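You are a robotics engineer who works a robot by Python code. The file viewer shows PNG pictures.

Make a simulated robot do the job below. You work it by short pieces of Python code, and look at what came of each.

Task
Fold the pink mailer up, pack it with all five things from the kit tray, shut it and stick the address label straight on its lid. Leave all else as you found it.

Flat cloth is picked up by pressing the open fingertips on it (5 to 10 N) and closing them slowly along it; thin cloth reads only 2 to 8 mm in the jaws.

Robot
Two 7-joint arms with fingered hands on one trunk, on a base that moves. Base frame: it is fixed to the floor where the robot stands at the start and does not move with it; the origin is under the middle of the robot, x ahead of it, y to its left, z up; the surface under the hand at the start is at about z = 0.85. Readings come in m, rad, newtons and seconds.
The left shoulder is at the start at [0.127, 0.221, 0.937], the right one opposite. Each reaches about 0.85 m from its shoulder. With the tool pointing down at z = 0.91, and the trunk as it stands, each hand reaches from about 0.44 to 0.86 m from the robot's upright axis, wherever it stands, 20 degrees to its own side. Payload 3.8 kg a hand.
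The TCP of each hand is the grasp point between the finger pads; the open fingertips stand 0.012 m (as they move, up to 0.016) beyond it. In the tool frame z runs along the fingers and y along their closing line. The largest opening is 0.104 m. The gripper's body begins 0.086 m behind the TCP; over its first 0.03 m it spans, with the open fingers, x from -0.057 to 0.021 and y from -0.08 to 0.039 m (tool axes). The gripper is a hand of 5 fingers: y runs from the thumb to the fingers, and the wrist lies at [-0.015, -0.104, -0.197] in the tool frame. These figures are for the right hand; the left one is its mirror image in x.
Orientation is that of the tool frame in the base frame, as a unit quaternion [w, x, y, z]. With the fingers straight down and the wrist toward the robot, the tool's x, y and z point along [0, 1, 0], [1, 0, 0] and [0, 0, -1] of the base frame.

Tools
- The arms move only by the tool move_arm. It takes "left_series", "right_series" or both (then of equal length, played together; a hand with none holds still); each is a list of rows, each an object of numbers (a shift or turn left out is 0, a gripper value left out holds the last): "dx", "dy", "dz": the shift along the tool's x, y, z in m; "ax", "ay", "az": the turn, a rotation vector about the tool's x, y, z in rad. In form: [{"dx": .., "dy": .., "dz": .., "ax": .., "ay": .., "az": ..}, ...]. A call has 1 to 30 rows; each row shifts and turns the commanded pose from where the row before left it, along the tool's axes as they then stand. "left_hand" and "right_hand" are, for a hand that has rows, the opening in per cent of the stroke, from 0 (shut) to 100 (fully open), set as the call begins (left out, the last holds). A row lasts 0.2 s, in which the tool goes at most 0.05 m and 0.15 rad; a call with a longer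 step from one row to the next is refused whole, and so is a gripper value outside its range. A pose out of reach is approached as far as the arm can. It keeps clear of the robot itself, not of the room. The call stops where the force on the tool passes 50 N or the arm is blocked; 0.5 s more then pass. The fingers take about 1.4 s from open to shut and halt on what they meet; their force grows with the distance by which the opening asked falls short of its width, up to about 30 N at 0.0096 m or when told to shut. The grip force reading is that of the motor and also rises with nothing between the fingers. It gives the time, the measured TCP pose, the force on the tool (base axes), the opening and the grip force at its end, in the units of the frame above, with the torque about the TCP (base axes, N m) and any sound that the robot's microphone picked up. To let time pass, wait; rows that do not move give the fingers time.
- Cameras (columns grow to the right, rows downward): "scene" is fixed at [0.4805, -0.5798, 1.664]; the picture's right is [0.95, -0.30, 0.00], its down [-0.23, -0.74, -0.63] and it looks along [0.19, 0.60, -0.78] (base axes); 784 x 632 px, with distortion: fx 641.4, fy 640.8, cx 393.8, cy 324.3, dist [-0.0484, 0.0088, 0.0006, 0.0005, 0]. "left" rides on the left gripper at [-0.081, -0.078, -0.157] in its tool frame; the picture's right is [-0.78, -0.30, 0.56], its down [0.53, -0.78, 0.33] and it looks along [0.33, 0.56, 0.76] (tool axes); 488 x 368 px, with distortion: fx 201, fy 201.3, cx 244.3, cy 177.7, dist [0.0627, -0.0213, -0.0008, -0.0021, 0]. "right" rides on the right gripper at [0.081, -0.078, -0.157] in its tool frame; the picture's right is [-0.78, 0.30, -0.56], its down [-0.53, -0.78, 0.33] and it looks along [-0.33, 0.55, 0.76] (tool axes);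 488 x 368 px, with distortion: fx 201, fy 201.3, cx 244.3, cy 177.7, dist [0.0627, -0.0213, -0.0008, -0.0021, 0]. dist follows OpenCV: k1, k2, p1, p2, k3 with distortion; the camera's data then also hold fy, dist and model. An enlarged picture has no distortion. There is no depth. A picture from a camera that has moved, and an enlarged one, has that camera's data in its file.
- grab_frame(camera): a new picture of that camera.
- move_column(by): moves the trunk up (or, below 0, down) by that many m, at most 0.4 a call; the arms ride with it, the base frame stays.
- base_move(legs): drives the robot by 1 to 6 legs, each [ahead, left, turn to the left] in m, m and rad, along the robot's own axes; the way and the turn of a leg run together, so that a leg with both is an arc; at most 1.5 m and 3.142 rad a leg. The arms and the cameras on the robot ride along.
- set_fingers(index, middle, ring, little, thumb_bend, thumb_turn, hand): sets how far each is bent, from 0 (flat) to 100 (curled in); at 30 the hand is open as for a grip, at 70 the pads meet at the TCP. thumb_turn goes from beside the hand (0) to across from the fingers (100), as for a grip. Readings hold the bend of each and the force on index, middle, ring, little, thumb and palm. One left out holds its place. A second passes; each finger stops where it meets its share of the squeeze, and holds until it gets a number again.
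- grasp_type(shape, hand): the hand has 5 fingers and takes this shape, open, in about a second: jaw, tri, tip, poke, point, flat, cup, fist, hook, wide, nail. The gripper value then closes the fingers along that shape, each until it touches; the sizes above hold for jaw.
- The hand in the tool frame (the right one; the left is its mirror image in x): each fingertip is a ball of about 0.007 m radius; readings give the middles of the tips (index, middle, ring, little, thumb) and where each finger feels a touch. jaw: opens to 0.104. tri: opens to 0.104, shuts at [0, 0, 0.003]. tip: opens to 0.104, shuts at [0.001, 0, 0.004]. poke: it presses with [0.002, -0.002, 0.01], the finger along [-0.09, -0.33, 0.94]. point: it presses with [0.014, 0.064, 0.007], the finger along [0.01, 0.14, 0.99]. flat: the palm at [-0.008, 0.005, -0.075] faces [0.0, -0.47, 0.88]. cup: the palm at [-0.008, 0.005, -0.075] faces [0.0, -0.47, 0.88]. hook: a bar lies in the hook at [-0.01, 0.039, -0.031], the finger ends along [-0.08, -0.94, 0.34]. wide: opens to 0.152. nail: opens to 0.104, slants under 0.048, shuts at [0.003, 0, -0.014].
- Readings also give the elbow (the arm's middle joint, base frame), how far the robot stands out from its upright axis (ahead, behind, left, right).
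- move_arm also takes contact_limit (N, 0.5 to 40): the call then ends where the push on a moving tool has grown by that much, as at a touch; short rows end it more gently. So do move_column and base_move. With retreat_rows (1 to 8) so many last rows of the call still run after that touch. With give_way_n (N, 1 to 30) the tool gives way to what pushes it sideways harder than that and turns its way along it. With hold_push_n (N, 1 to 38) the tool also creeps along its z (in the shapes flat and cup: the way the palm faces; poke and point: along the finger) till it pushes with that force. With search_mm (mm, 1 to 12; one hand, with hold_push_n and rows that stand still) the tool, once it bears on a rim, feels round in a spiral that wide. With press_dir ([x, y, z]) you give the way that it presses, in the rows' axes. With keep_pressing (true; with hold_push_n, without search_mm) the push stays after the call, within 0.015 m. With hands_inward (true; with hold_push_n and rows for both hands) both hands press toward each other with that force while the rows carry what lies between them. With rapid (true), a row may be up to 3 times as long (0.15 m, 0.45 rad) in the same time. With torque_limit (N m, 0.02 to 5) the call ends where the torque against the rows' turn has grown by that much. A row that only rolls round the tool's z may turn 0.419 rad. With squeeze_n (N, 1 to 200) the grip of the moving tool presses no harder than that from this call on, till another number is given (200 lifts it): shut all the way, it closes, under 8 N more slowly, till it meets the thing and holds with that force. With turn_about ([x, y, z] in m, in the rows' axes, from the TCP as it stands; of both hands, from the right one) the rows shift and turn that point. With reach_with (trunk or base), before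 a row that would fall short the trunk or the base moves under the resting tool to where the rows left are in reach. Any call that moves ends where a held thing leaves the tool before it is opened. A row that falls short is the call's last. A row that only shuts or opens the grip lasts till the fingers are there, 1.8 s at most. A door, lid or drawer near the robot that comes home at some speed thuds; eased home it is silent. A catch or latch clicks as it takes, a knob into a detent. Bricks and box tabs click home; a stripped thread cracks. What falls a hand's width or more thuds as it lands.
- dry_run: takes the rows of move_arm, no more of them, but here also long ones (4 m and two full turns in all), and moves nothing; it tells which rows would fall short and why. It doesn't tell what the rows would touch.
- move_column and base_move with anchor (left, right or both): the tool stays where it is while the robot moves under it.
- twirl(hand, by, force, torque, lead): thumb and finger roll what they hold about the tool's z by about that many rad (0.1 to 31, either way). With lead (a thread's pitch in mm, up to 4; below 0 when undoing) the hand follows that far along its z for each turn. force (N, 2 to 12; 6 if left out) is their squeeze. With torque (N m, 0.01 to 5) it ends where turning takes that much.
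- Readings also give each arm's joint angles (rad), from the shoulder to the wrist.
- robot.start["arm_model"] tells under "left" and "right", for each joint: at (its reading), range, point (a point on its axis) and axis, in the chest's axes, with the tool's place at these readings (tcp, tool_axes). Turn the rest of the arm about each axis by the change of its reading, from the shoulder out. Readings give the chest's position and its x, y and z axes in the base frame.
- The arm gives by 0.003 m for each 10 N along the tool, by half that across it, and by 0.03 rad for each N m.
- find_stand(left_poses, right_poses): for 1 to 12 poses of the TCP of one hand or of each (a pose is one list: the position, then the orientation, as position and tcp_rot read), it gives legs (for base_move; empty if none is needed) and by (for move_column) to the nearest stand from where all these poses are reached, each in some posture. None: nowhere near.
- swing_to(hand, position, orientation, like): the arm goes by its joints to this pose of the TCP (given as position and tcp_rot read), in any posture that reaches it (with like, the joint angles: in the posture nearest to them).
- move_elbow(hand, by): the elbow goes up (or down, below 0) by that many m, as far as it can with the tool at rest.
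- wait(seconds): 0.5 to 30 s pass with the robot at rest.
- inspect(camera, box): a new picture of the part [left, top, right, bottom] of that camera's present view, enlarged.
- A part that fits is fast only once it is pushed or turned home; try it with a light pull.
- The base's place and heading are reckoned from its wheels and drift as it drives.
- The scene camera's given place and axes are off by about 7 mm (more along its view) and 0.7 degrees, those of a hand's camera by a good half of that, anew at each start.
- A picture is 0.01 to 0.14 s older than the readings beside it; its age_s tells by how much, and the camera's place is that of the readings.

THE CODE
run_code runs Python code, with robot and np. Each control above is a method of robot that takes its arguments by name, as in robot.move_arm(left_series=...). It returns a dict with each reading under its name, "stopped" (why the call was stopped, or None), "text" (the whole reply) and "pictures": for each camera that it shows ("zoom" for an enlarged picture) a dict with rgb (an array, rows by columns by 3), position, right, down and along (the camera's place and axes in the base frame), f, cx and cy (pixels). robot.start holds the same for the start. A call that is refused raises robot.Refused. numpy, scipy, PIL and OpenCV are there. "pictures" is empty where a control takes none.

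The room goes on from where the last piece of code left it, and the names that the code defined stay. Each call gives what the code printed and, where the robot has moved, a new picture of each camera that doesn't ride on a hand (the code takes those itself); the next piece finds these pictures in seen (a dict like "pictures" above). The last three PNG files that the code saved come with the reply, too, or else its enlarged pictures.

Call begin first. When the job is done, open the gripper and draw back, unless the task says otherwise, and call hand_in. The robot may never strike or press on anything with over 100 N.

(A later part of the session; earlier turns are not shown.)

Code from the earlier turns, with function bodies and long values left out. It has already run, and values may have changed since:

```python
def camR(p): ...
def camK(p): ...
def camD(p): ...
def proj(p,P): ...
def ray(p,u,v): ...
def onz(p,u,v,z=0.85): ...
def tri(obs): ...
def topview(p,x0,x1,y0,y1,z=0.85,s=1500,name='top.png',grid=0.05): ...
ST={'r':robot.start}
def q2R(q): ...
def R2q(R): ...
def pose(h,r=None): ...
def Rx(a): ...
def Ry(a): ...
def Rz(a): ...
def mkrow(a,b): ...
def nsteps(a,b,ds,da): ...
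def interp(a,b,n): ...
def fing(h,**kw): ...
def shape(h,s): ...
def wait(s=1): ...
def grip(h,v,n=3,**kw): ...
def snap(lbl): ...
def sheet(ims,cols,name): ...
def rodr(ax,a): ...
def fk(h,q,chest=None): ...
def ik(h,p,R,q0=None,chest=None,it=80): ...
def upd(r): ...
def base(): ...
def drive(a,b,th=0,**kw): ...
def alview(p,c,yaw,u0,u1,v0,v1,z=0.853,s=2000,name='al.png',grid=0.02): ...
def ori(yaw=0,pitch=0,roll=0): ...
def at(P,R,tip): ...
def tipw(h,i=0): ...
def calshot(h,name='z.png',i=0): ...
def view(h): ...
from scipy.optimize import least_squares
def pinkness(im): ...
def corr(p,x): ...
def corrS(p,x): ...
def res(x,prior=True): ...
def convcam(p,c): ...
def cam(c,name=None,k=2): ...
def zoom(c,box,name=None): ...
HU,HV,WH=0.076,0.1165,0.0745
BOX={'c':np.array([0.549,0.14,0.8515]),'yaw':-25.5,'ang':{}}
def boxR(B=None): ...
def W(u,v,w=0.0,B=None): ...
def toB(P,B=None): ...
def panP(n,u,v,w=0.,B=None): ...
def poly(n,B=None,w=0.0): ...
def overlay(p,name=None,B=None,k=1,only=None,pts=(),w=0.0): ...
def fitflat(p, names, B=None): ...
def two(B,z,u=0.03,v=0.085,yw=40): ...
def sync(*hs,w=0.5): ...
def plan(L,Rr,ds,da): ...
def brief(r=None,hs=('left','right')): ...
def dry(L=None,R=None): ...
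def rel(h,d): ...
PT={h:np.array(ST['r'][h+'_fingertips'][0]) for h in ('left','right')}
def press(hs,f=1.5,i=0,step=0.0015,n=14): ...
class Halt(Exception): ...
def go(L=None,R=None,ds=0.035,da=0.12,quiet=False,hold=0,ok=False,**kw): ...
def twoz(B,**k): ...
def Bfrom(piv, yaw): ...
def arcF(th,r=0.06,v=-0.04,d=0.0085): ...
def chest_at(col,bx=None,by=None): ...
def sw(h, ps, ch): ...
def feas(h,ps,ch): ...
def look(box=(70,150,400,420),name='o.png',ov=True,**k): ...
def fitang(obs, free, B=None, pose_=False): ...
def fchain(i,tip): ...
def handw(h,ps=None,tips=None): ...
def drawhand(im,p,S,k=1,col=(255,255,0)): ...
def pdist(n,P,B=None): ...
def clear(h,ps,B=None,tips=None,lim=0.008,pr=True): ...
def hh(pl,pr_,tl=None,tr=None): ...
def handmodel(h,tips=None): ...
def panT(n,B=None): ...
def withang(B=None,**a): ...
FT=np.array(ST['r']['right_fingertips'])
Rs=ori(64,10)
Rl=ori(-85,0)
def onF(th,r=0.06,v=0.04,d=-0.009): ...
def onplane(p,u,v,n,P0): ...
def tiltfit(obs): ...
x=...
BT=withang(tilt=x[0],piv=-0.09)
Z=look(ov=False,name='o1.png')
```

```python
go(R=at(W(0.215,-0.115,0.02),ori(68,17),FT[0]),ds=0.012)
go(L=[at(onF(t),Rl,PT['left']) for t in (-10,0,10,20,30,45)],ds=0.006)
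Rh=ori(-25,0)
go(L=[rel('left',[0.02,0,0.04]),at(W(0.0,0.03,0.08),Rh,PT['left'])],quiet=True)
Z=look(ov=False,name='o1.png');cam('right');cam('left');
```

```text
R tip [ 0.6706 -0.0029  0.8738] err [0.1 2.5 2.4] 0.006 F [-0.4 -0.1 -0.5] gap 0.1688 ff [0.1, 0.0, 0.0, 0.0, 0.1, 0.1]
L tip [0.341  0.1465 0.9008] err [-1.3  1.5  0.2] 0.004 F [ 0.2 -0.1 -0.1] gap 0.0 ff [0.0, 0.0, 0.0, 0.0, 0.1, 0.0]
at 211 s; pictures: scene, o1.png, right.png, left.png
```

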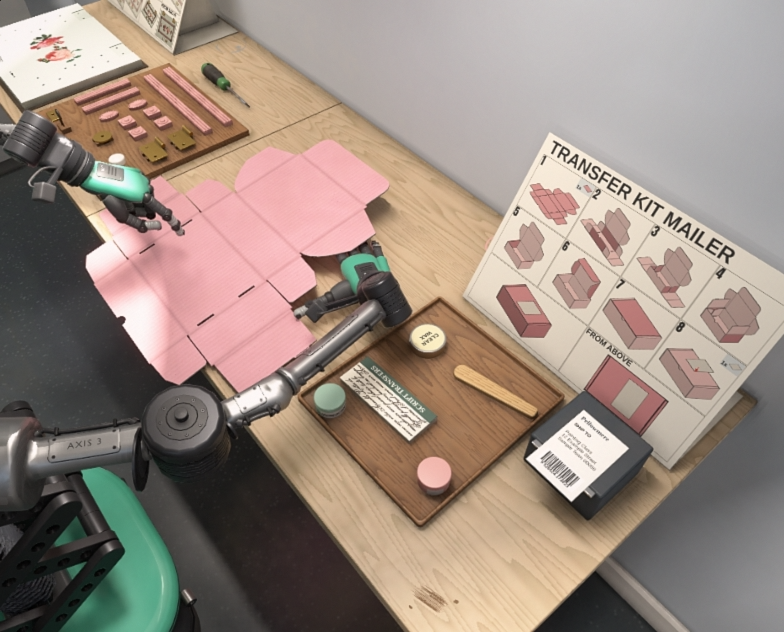

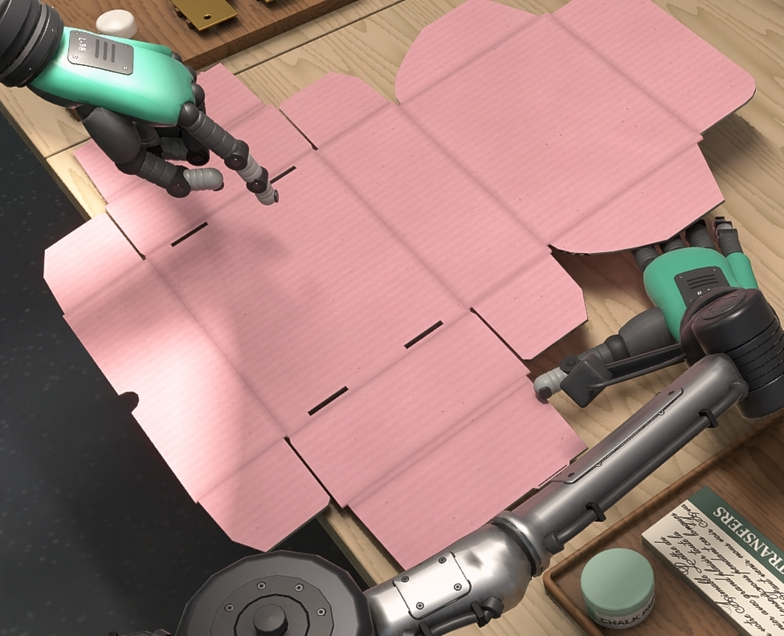

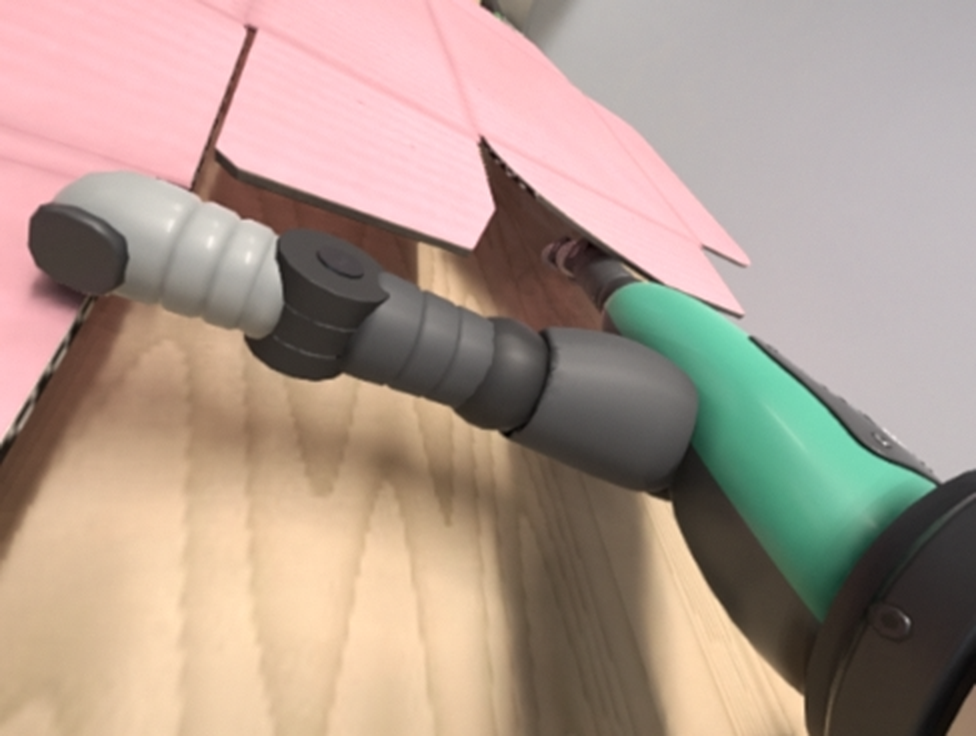

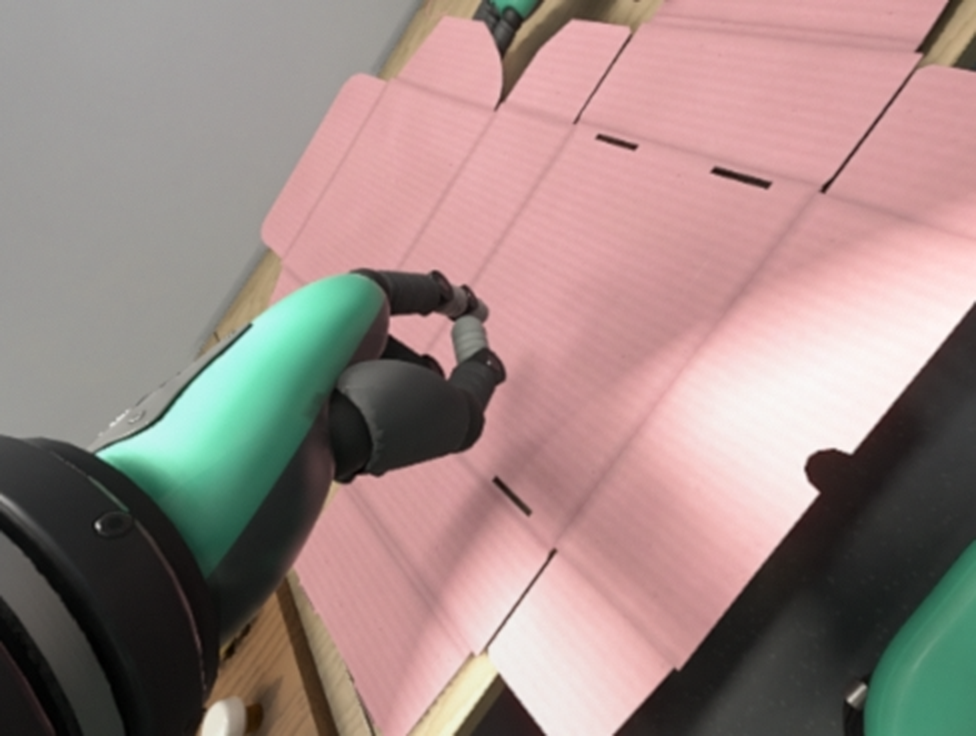

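```python
go(L=[at(W(0.005,0.02,0.04),Rh,PT['left']),at(W(0.005,0.02,0.010),Rh,PT['left'])],ds=0.008)
press(['left'],9,step=0.002)
Z=look(name='o1.png',ov=False);cam('right');cam('left');
BOX['ang']['F']=0
for t in (90,110,120,130): clear('left',None,withang(B=None)|{'ang':dict(B=t,lid=10)},lim=0.03)
brief()
```

```text
L tip [0.4603 0.1264 0.8638] err [-0.9  0.5  0.9] 0.005 F [-0.7  0.5  4.5] gap 0.0 ff [4.2, 0.0, 0.1, 0.0, 0.0, 0.0]
L tip [0.4621 0.1259 0.8569] err [ 0.8 -0.9  6.3] 0.026 F [ 0.6  2.3 11.2] gap 0.0 ff [11.5, 0.0, 0.0, 0.0, 0.0, 0.0]
l ['base:ix3 -3', 'table:ix3 -0']
l ['base:ix3 -3', 'lid:palm 26', 'fL:palm 28', 'table:ix3 -0']
l ['base:ix3 -3', 'lid:palm 5', 'tuck:wrist 1', 'fL:palm 8', 'table:ix3 -0']
l ['base:ix3 -3', 'B:ix1 21', 'lid:wrist -26', 'tuck:wrist -36', 'fL:wrist -21', 'table:ix3 -0']
L tip [0.4621 0.1259 0.8569] err [ 0.8 -0.9  6.3] 0.026 F [ 0.6  2.3 11.2] gap 0.0 ff [11.5, 0.0, 0.0, 0.0, 0.0, 0.0]
R tip [ 0.6709 -0.0019  0.8707] err [0.6 3.8 0.7] 0.007 F [ 0.2 -0.8 -2.2] gap 0.1688 ff [2.0, 0.0, 0.0, 0.0, 0.1, 0.0]
at 217 s; pictures: scene, o1.png, right.png, left.png
```

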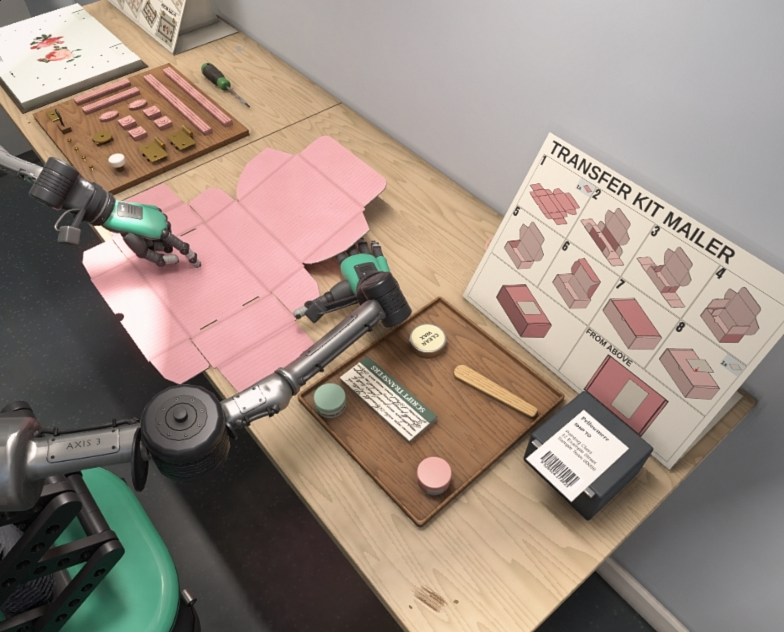

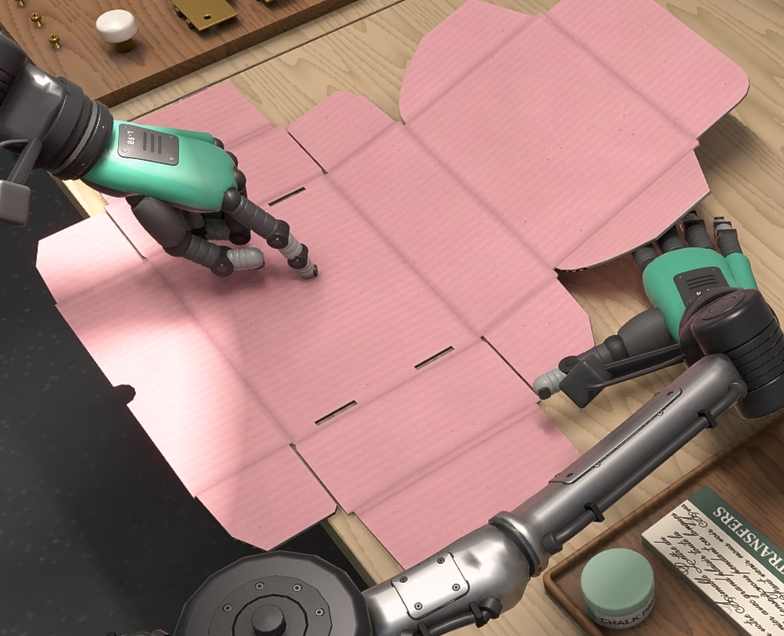

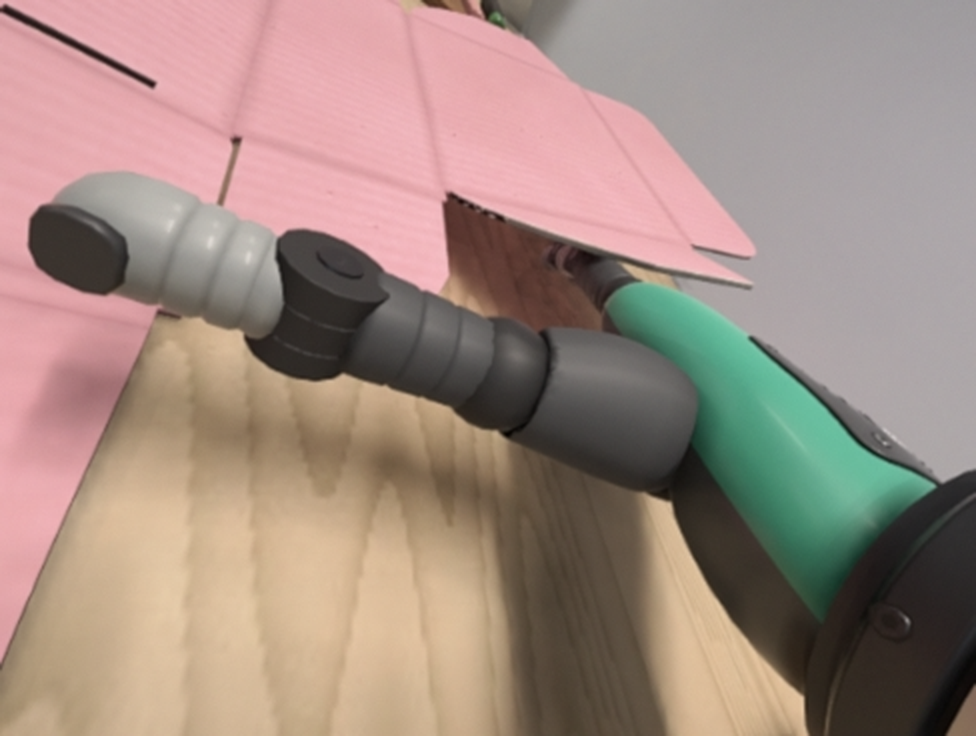

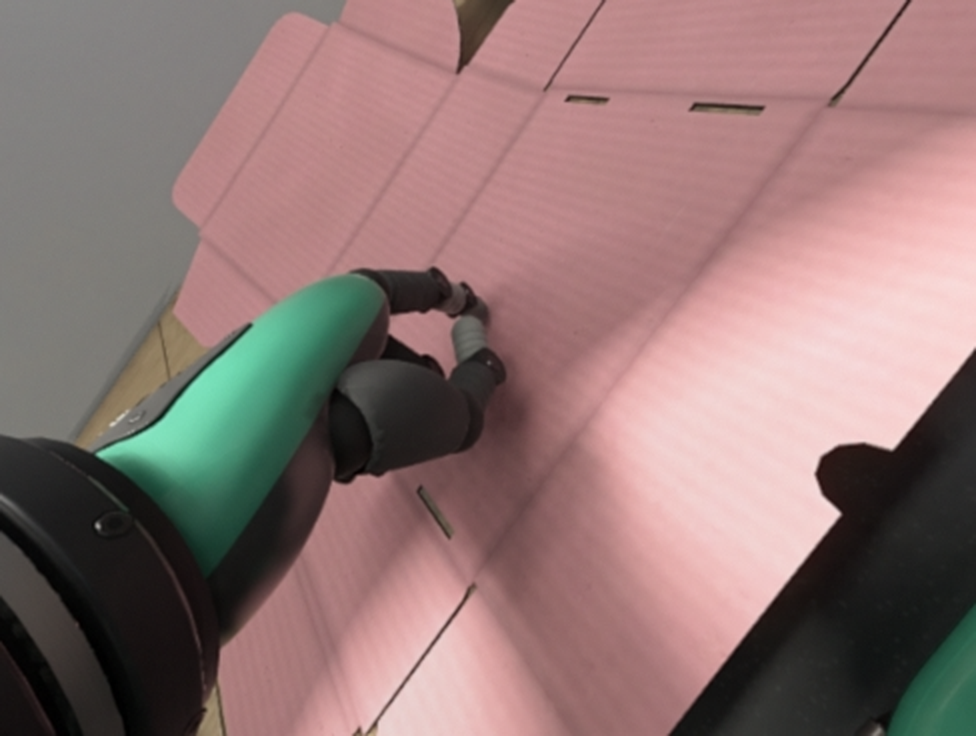

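```python
def arcB(th,r,v,d=0.0095):
    t=np.radians(th); return W(HU+r*np.cos(t)+d*np.sin(t),v,r*np.sin(t)-d*np.cos(t))
def poseB(th):
    K=[12,20,35,50,65,80,95,110,130]
    r=np.interp(th,K,[.14,.135,.13,.125,.12,.115,.115,.115,.115]); v=np.interp(th,K,[-.112,-.105,-.1,-.095,-.09,-.09,-.09,-.09,-.09])
    return at(arcB(th,r,v),ori(np.interp(th,K,[68,72,78,85,92,98,100,100,100]),np.interp(th,K,[17,22,28,32,30,26,22,18,15])),FT[0])
ch=(ST['r']['chest position'],ST['r']['chest axes'].T)
for t in (20,35,50,65,80,95,110,120):
    print(t,sw('right',[poseB(t)],ch),hh(pose('left'),poseB(t)),end=' '); clear('right',poseB(t),withang()|{'ang':dict(B=t)},lim=0.015)
dry(R=[poseB(t) for t in (20,35,50,65,80,95,110,120)])
```

```text
20 [0.6047] (0.221, 'ix2', 'ix3') r ['lid:ix3 2', 'fR:md1 -11']
35 [0.6118] (0.207, 'ix2', 'ix3') r ['lid:ix3 0', 'fR:ix1 -12']
50 [0.6183] (0.19, 'ix2', 'ix3') r ['lid:ix3 0', 'fR:ix1 -6']
65 [0.6191] (0.172, 'ix2', 'ix3') r ['lid:ix3 1', 'fR:ix1 -1']
80 [0.6138] (0.154, 'ix1', 'ix3') r ['lid:ix3 1', 'fR:ix2 2']
95 [0.5915] (0.138, 'ix1', 'md3') r ['lid:ix3 1', 'fR:ix3 3']
110 [0.5609] (0.119, 'ix1', 'md3') r ['lid:ix3 0', 'fR:ix3 3']
120 [0.5414] (0.108, 'ix1', 'md3') r ['lid:ix3 0', 'fR:ix3 4']
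every row is in reach
right fingertips at the last pose, as now bent (base frame): [[0.442, 0.196, 0.955], [0.454, 0.218, 0.953], [0.478, 0.221, 0.955], [0.51, 0.213, 0.962], [0.443, 0.014, 0.978]]
at 217 s; pictures: scene
```

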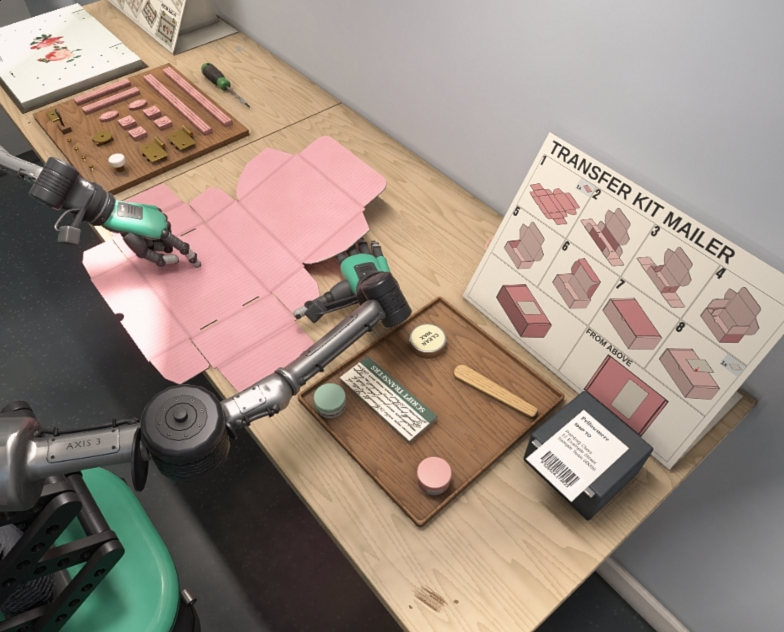

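```python
t0=12
for t in (20,35,50,65,80,95):
    go(R=[poseB(x) for x in np.linspace(t0,t,4)[1:]],ds=0.01,quiet=True,hold=1); t0=t
    print(t,ST['r']['right_wrist_force'],ST['r']['right_finger forces'],ST['r']['left_wrist_force'])
BOX['ang'].update(B=92)
Z=look((70,110,400,400));cam('left');
```

```text
20 [ 1.2 -1.4 -1.5] [2.8, 0.0, 0.0, 0.0, 0.0, 0.0] [-0.4  3.2 11.9]
35 [ 0.7 -1.8 -2.8] [3.3, 0.0, 0.1, 0.1, 0.2, 0.0] [ 0.8  2.3 12.2]
50 [ 1.7 -1.4 -1.9] [2.2, 0.1, 0.0, 0.0, 0.1, 0.0] [-0.2  1.9 10.8]
65 [ 1.7  0.3 -0.7] [1.9, 0.0, 0.1, 0.1, 0.0, 0.1] [ 0.2  1.9 11.1]
80 [2.3 0.1 1.6] [2.4, 0.0, 0.0, 0.1, 0.0, 0.1] [ 0.3  1.4 12.3]
95 [ 2.   0.4 -0.8] [1.9, 0.0, 0.0, 0.0, 0.0, 0.0] [-0.5  0.9 11.5]
at 224 s; pictures: scene, o.png, left.png
```

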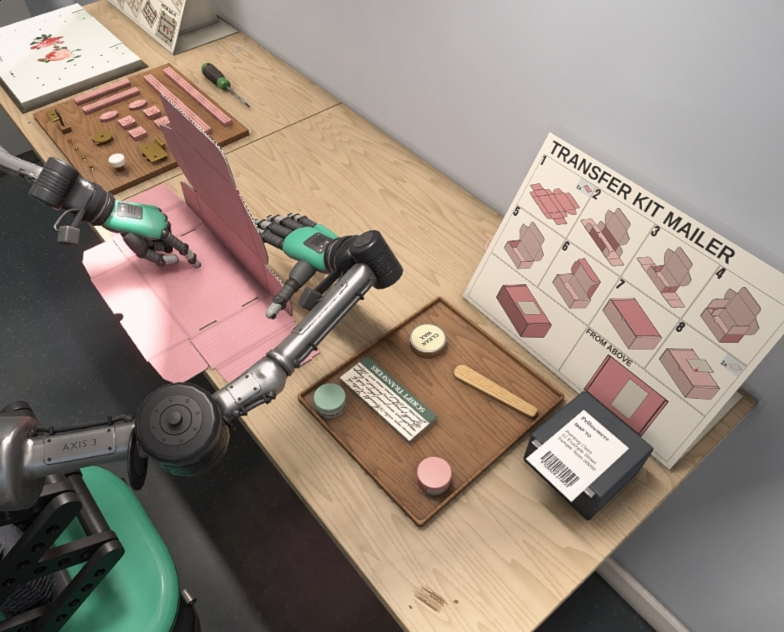

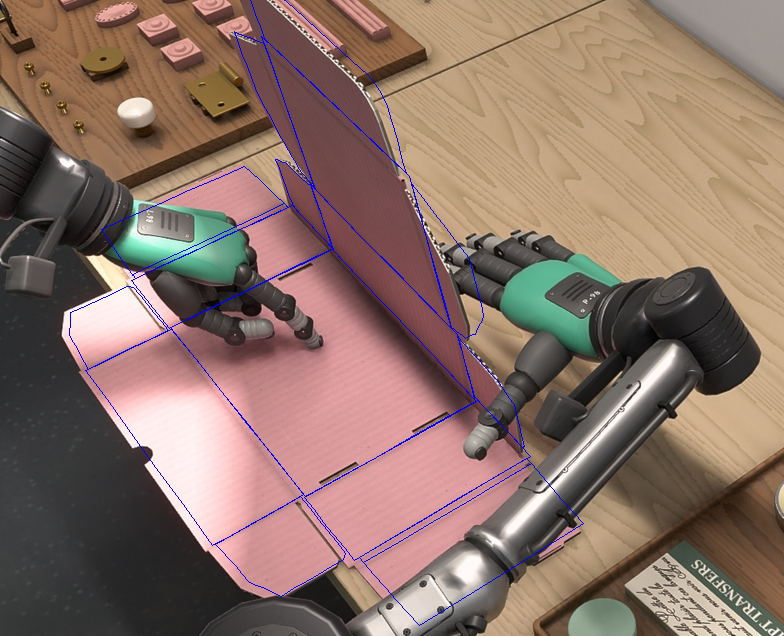

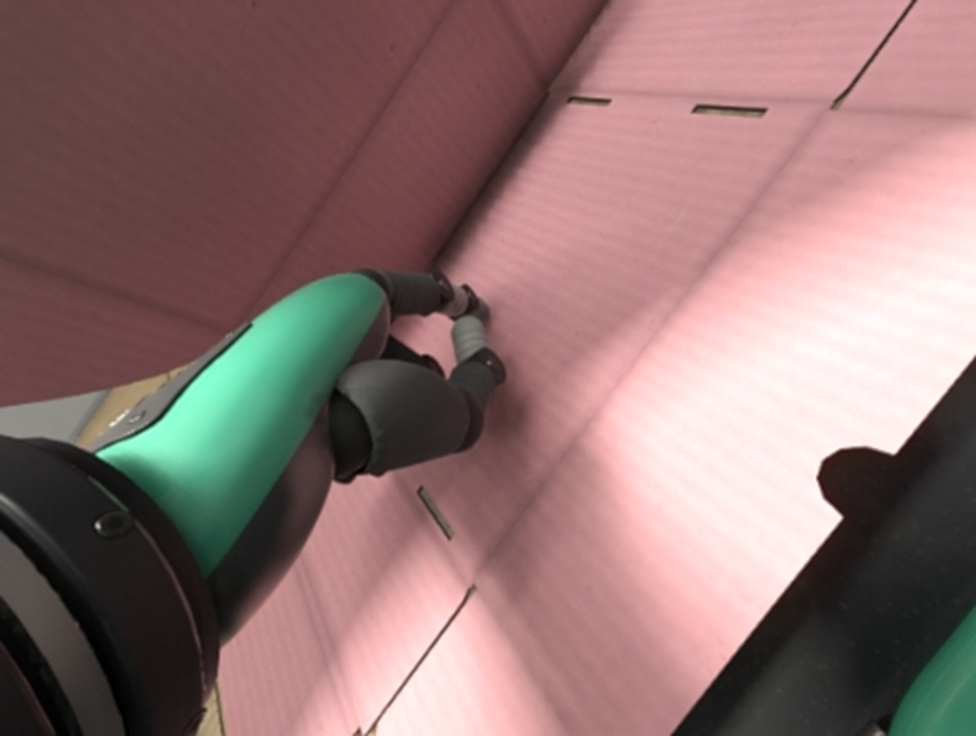

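```python
go(R=[poseB(x) for x in (100,105,110,115)],ds=0.008,hold=2)
Za=look((70,90,400,400),name='o1.png',ov=False)
go(R=[poseB(x) for x in (105,95,85,75)],ds=0.01,hold=2)
Z=look((70,70,400,400),ov=False);pL=cam('left');
```

```text
R tip [0.4926 0.0186 0.9603] err [-0.2  1.5  1.5] 0.006 F [ 2.   1.  -0.7] gap 0.17 ff [1.7, 0.0, 0.0, 0.1, 0.0, 0.0]
R tip [0.5715 0.02   0.9618] err [1.  2.3 1. ] 0.007 F [ 0.2 -0.4  0. ] gap 0.1686 ff [0.1, 0.1, 0.0, 0.1, 0.1, 0.0]
at 230 s; pictures: scene, o1.png, o.png, left.png
```

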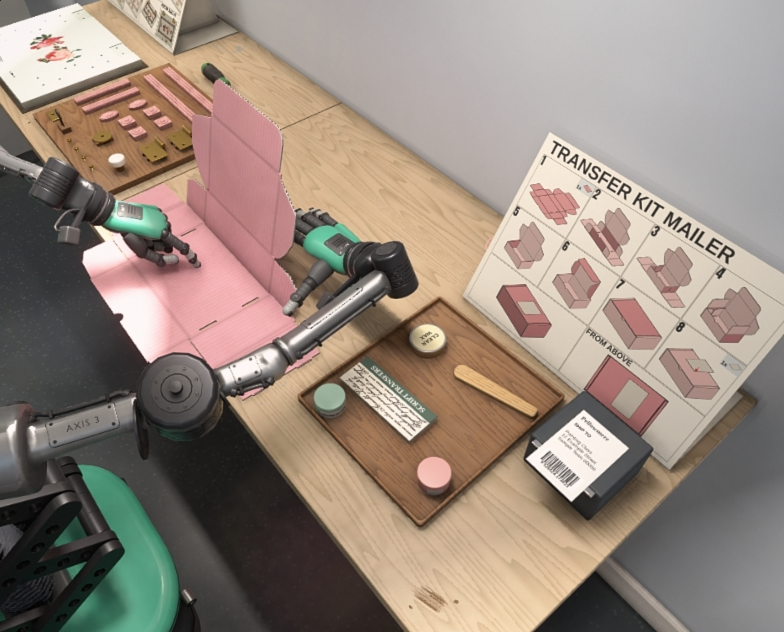

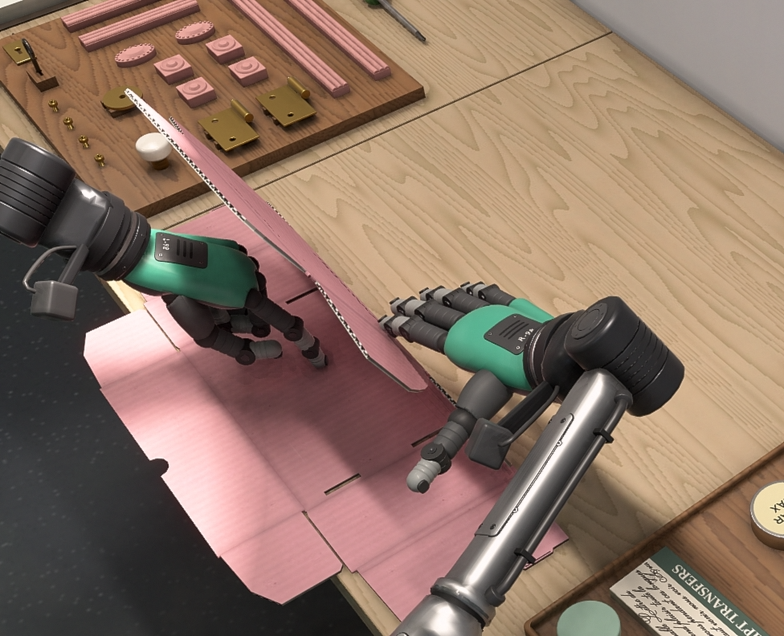

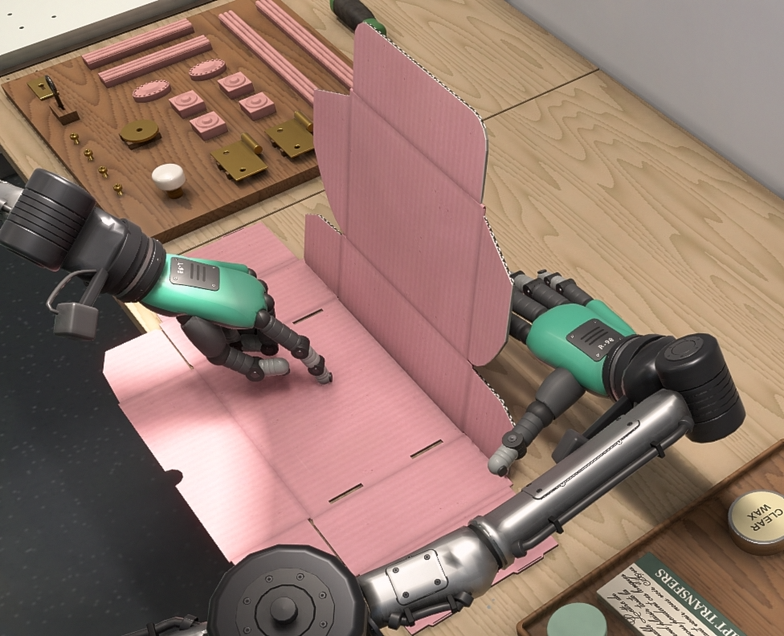

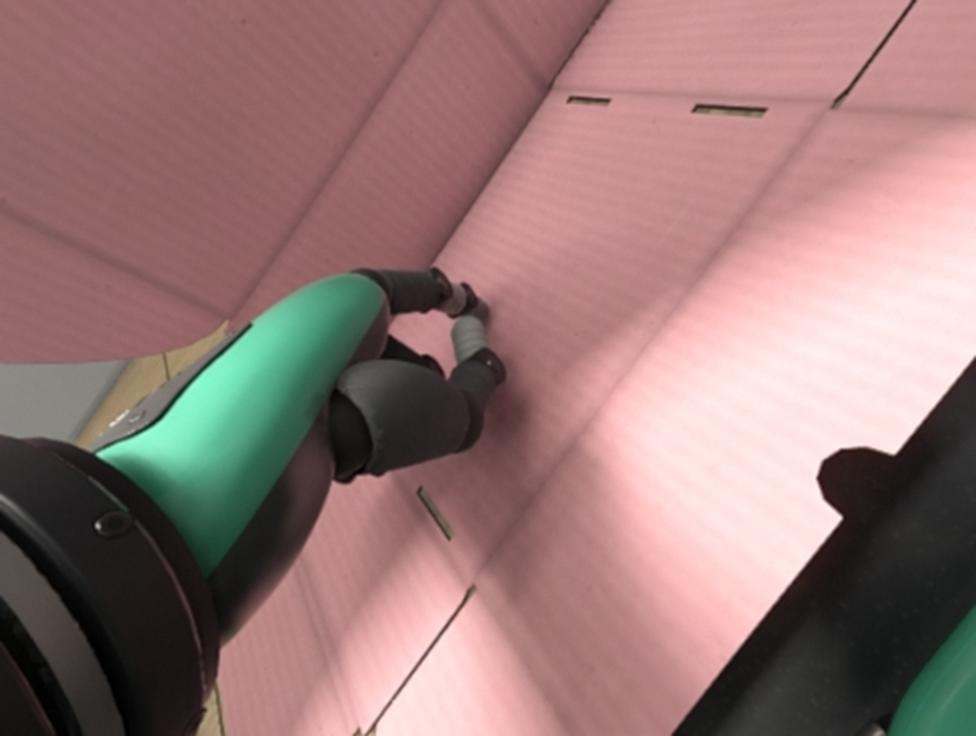

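```python
fitang([(Z,'base',(0.04,-0.1105),(427,449)),(Z,'base',(-0.04,-0.1105),(346,493)),(Z,'base',(0.04,0.1105),(307,317))],[],pose_=True)
fitang([(Z,'eBL',(0.133,0.186),(305,215)),(Z,'B',(0.1505,-0.114),(471,363)),(Z,'fL',(0.269,0.171),(315,91)),(Z,'lid',(0.2985,0.106),(353,91)),(Z,'lid',(0.2985,-0.106),(485,206)),(Z,'fR',(0.269,-0.171),(513,278))],['B','lid','fR'])
overlay(Z,'o.png',k=1.5);overlay(pL,'o2.png',k=2)
```

```text
{} [0.4499 0.1049 0.7321] res [-1.2 -0.5  0.6 -0.4  0.6  1.2]
{'B': np.float64(73.1), 'lid': np.float64(-0.1), 'fR': np.float64(10.5)} [] res [ 0.1 -0.3 -0.2  2.   1.3  0.3 -0.   0.7  0.6  2.2  0.6  6. ]
at 230 s; pictures: o.png, o2.png
```

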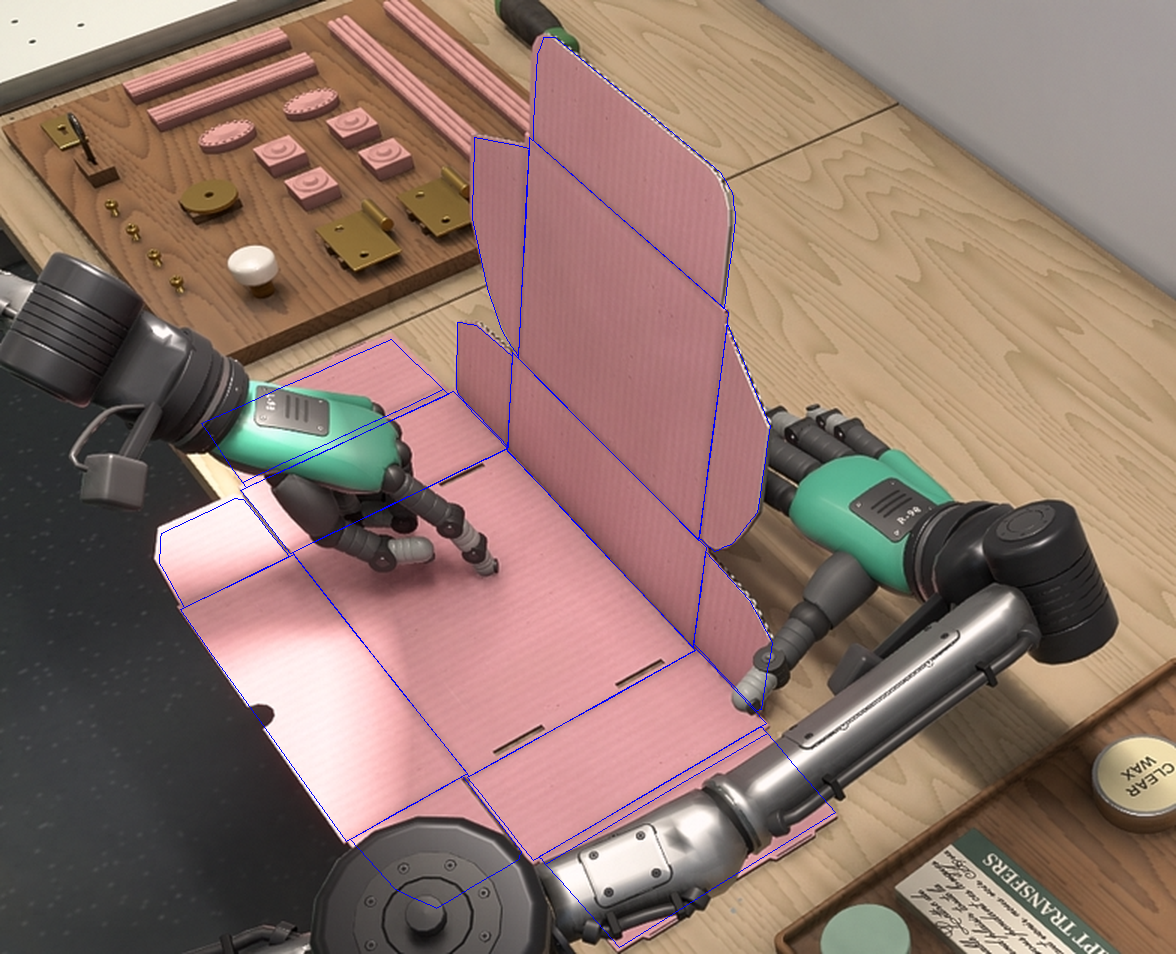

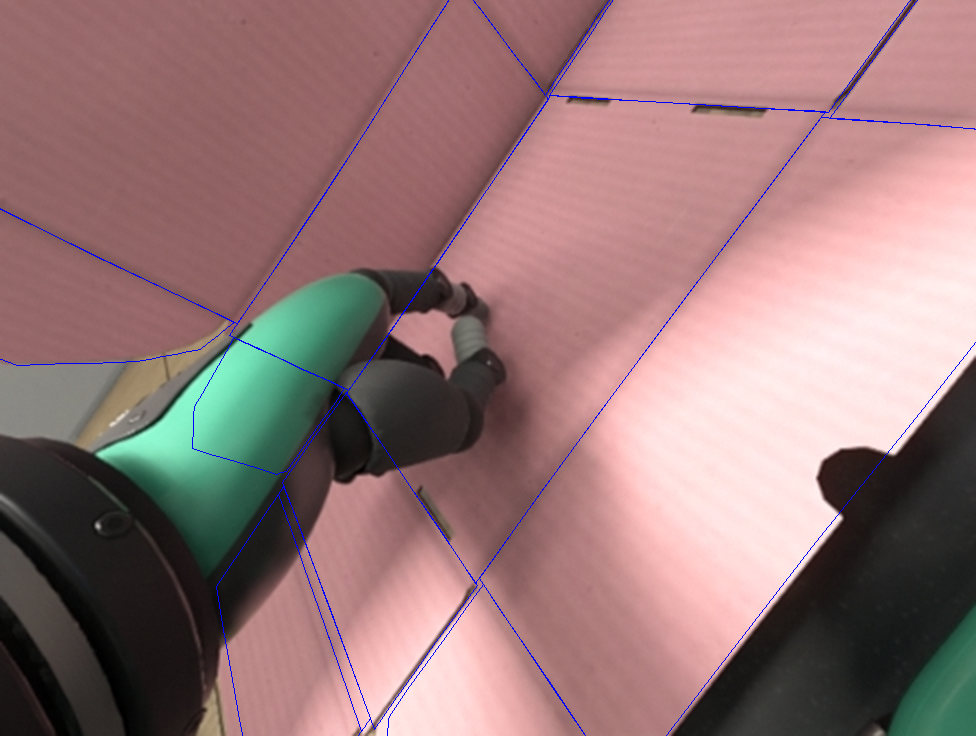

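```python
go(R=[poseB(x) for x in (68,60)],ds=0.01,hold=2)
Rh=ori(-15,12)
for t in (120,125,130,135): clear('left',at(W(-0.045,0.02,0.008),Rh,PT['left']),withang()|{'ang':dict(B=t,lid=4)},lim=0.02)
dry(L=at(W(-0.045,0.02,0.008),Rh,PT['left']))
Z=look((70,70,400,400),k=1.3)
```

```text
R tip [0.5971 0.017  0.9525] err [1.5 2.3 1. ] 0.004 F [ 0.1 -0.4  0.3] gap 0.1685 ff [0.0, 0.0, 0.0, 0.1, 0.0, 0.0]
l ['base:ix3 -1', 'F:md1 11', 'table:ix3 2']
l ['base:ix3 -1', 'F:md1 11', 'table:ix3 2']
l ['base:ix3 -1', 'F:md1 11', 'table:ix3 2']
l ['base:ix3 -1', 'F:md1 11', 'table:ix3 2']
left hand would fall short: row 1 (row 1: joint 4 at its end (1 is at the shoulder); short by 0.016 m and 0.07 rad; the last pose is in reach with the trunk moved by 0.05 m; with reach_with the robot looks for a place from which the rows are in reach)
left fingertips at the last pose, as now bent (base frame): [[0.329, 0.267, 0.86], [0.247, 0.28, 0.901], [0.241, 0.295, 0.907], [0.239, 0.307, 0.911], [0.292, 0.259, 0.88]]
at 231 s; pictures: scene, o.png
```

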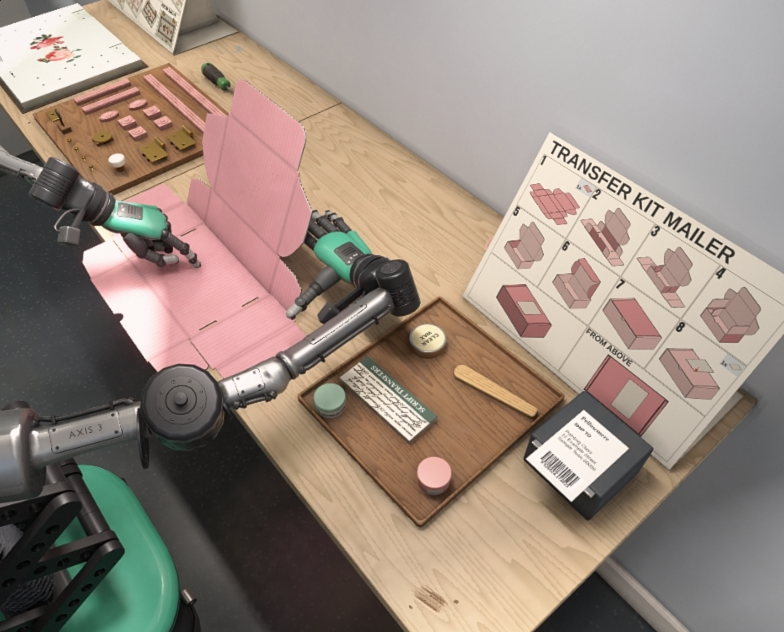

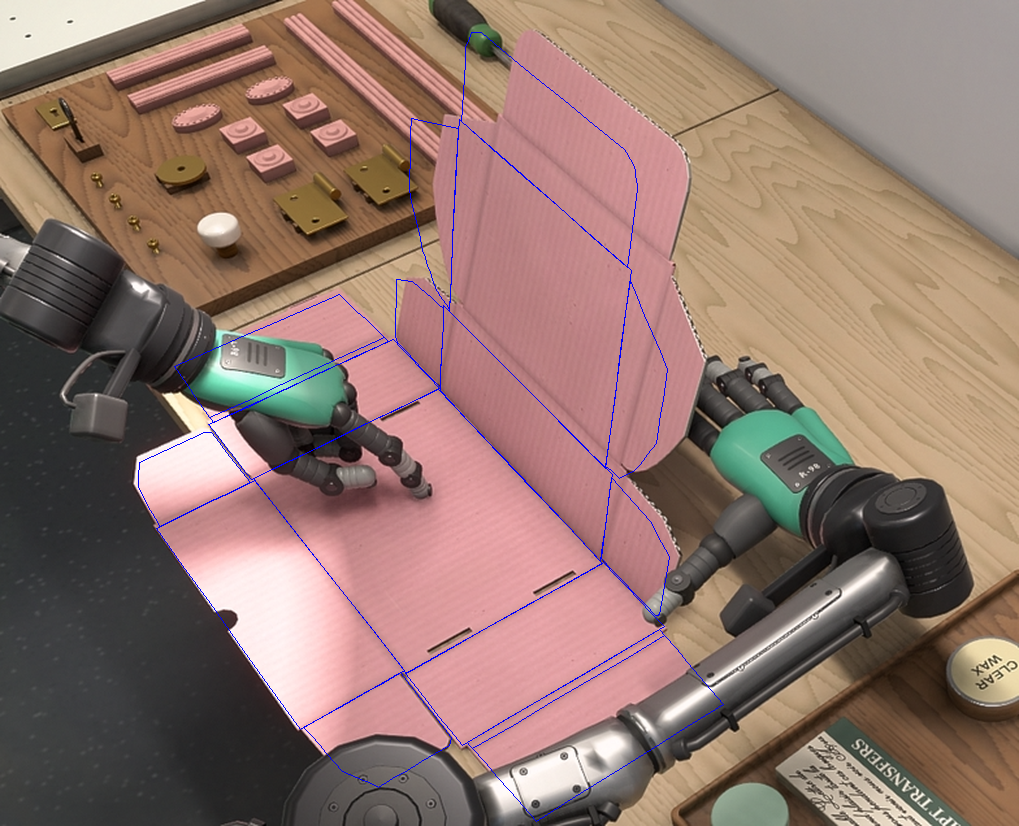

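```python
k=1.3
fitang([(Z,'lid',(0.2985,-0.106),(671/k,261/k)),(Z,'fL',(0.269,0.171),(447/k,115/k)),(Z,'B',(0.1505,-0.114),(622/k,477/k))],['B','lid'])
go(R=poseB(52),ds=0.01,quiet=True)
wait(10)
Z=look((70,70,400,400),k=1.3);brief()
```

```text
{'B': np.float64(66.9), 'lid': np.float64(-2.9)} [] res [ 1.1  4.4 -1.5  2.3  0.1 -3.6]
L tip [0.461  0.1246 0.8567] err [ 0.5 -1.4  6.3] 0.025 F [-0.1  0.7 11. ] gap 0.096 ff [10.9, 0.0, 0.1, 0.0, 0.1, 0.0]
R tip [0.6109 0.0155 0.9431] err [0.6 3.2 0.2] 0.008 F [-0.3 -0.4 -0.1] gap 0.1685 ff [0.0, 0.0, 0.0, 0.1, 0.0, 0.0]
at 242 s; pictures: scene, o.png
```

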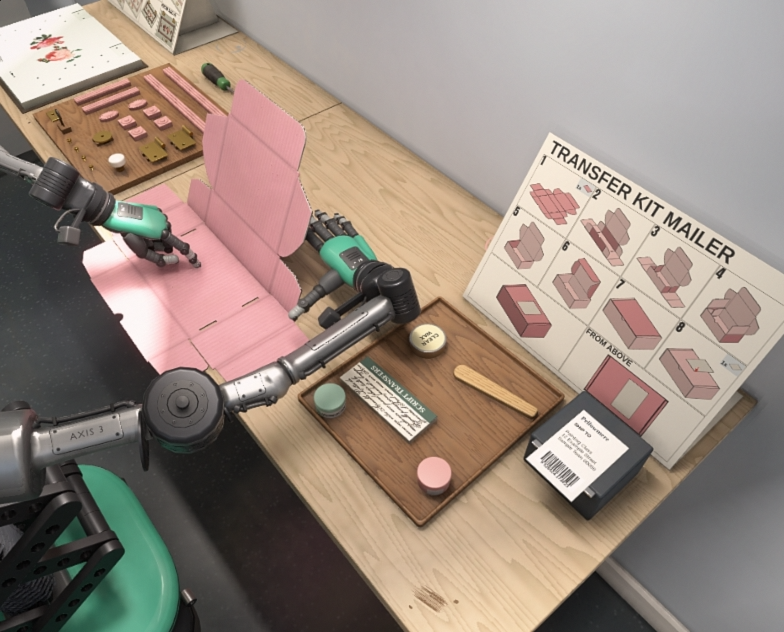

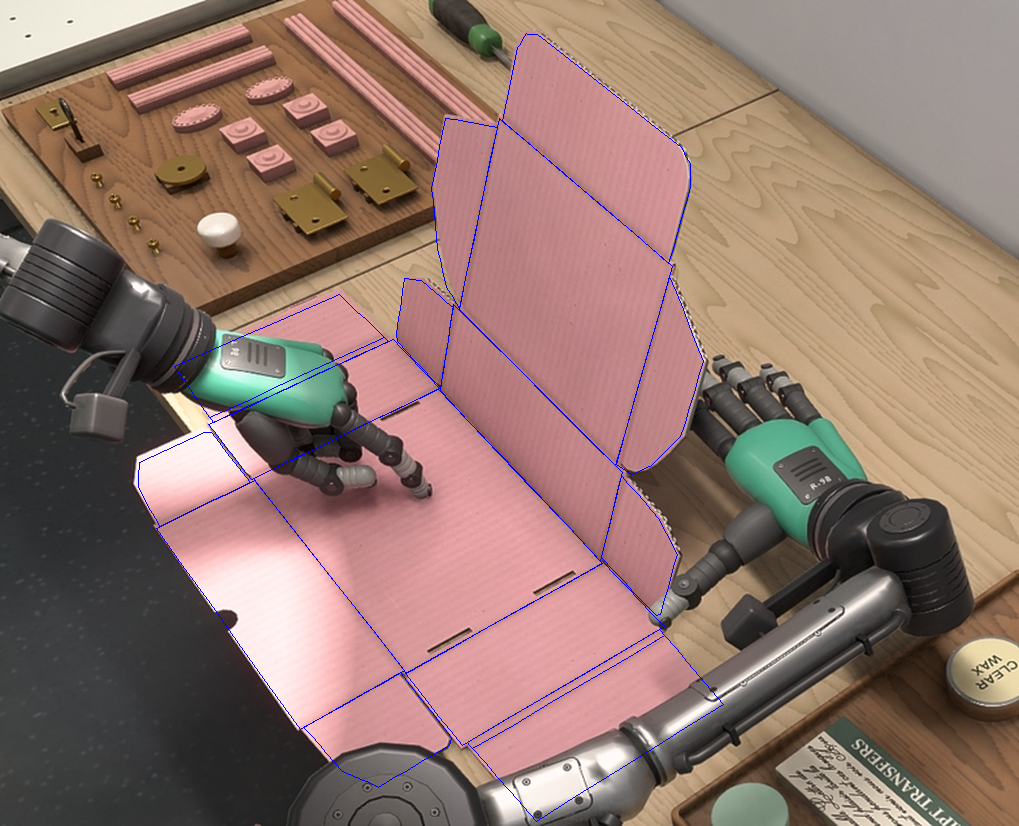

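```python
def poseB(th,r=None):
    K=[50,65,80,95,110,130,145]
    r=r or np.interp(th,K,[.125,.12,.11,.10,.10,.10,.10])
    return at(arcB(th,r,-0.085),ori(np.interp(th,K,[85,90,92,96,98,98,98]),np.interp(th,K,[32,30,26,20,14,8,4])),FT[0])
go(R=[poseB(t) for t in (60,70,80,88)],ds=0.012,quiet=True)
go(L=rel('left',[0,0,0.03]),ds=0.01,quiet=True)
r=upd(robot.move_column(by=0.06,anchor='both')); print(r['stopped']); sync()
dry(L=at(W(-0.045,0.02,0.008),Rh,PT['left']),R=poseB(140))
for t in (100,120,130,140):
    Bx=withang()|{'ang':dict(B=t-5,lid=12,fR=10)}
    print(t,hh(at(W(-0.045,0.02,0.008),Rh,PT['left']),poseB(t)));clear('right',poseB(t),withang()|{'ang':dict(B=t,fR=10)},lim=0.015);clear('left',at(W(-0.045,0.02,0.008),Rh,PT['left']),Bx,lim=0.03)
```

```text
None
every row is in reach
left fingertips at the last pose, as now bent (base frame): [[0.329, 0.266, 0.86], [0.247, 0.281, 0.901], [0.241, 0.296, 0.906], [0.239, 0.307, 0.91], [0.293, 0.259, 0.88]]
right fingertips at the last pose, as now bent (base frame): [[0.414, 0.187, 0.923], [0.429, 0.207, 0.918], [0.453, 0.21, 0.922], [0.483, 0.202, 0.933], [0.406, 0.011, 0.975]]
100 (0.157, 'ix2', 'ix3')
r ['lid:ix3 -0', 'fR:ix2 2']
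l ['base:ix3 -1', 'F:md1 11', 'eFL:lt1 28', 'table:ix3 2']
120 (0.133, 'ix2', 'ix3')
r ['lid:ix3 -0', 'fR:ix2 5']
l ['base:ix3 -1', 'F:md1 11', 'eFL:lt1 28', 'table:ix3 2']
130 (0.122, 'ix2', 'ix3')
r ['B:md3 15', 'lid:ix3 -0', 'fR:ix2 6']
l ['base:ix3 -1', 'F:md1 11', 'eFL:lt1 28', 'table:ix3 2']
140 (0.11, 'ix2', 'md3')
r ['B:md3 11', 'lid:ix3 -0', 'fR:ix3 7']
l ['base:ix3 -1', 'F:md1 11', 'lid:palm 19', 'tuck:wrist 13', 'eFL:lt1 28', 'fL:palm 21', 'table:ix3 2']
at 247 s; pictures: scene
```

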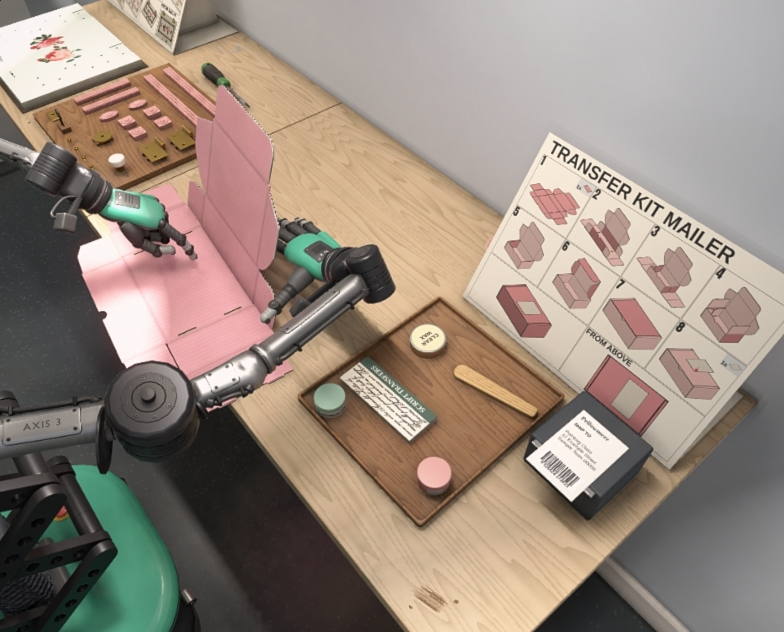

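```python
Z=look((60,70,390,420),ov=False);pL=cam('left');brief()
topview(cam('scene',False),0.22,0.75,-0.3,0.5,z=0.853,s=1300)
```

```text
L tip [0.458  0.1255 0.8787] err [0. 0. 0.] 0.0 F [-0.2 -0.1 -0.1] gap 0.096 ff [0.1, 0.1, 0.1, 0.0, 0.1, 0.1]
R tip [0.5413 0.0222 0.9556] err [0. 0. 0.] 0.0 F [-0.3  0.1 -0.2] gap 0.1686 ff [0.4, 0.0, 0.0, 0.0, 0.0, 0.0]
at 247 s; pictures: o.png, left.png, top.png
```

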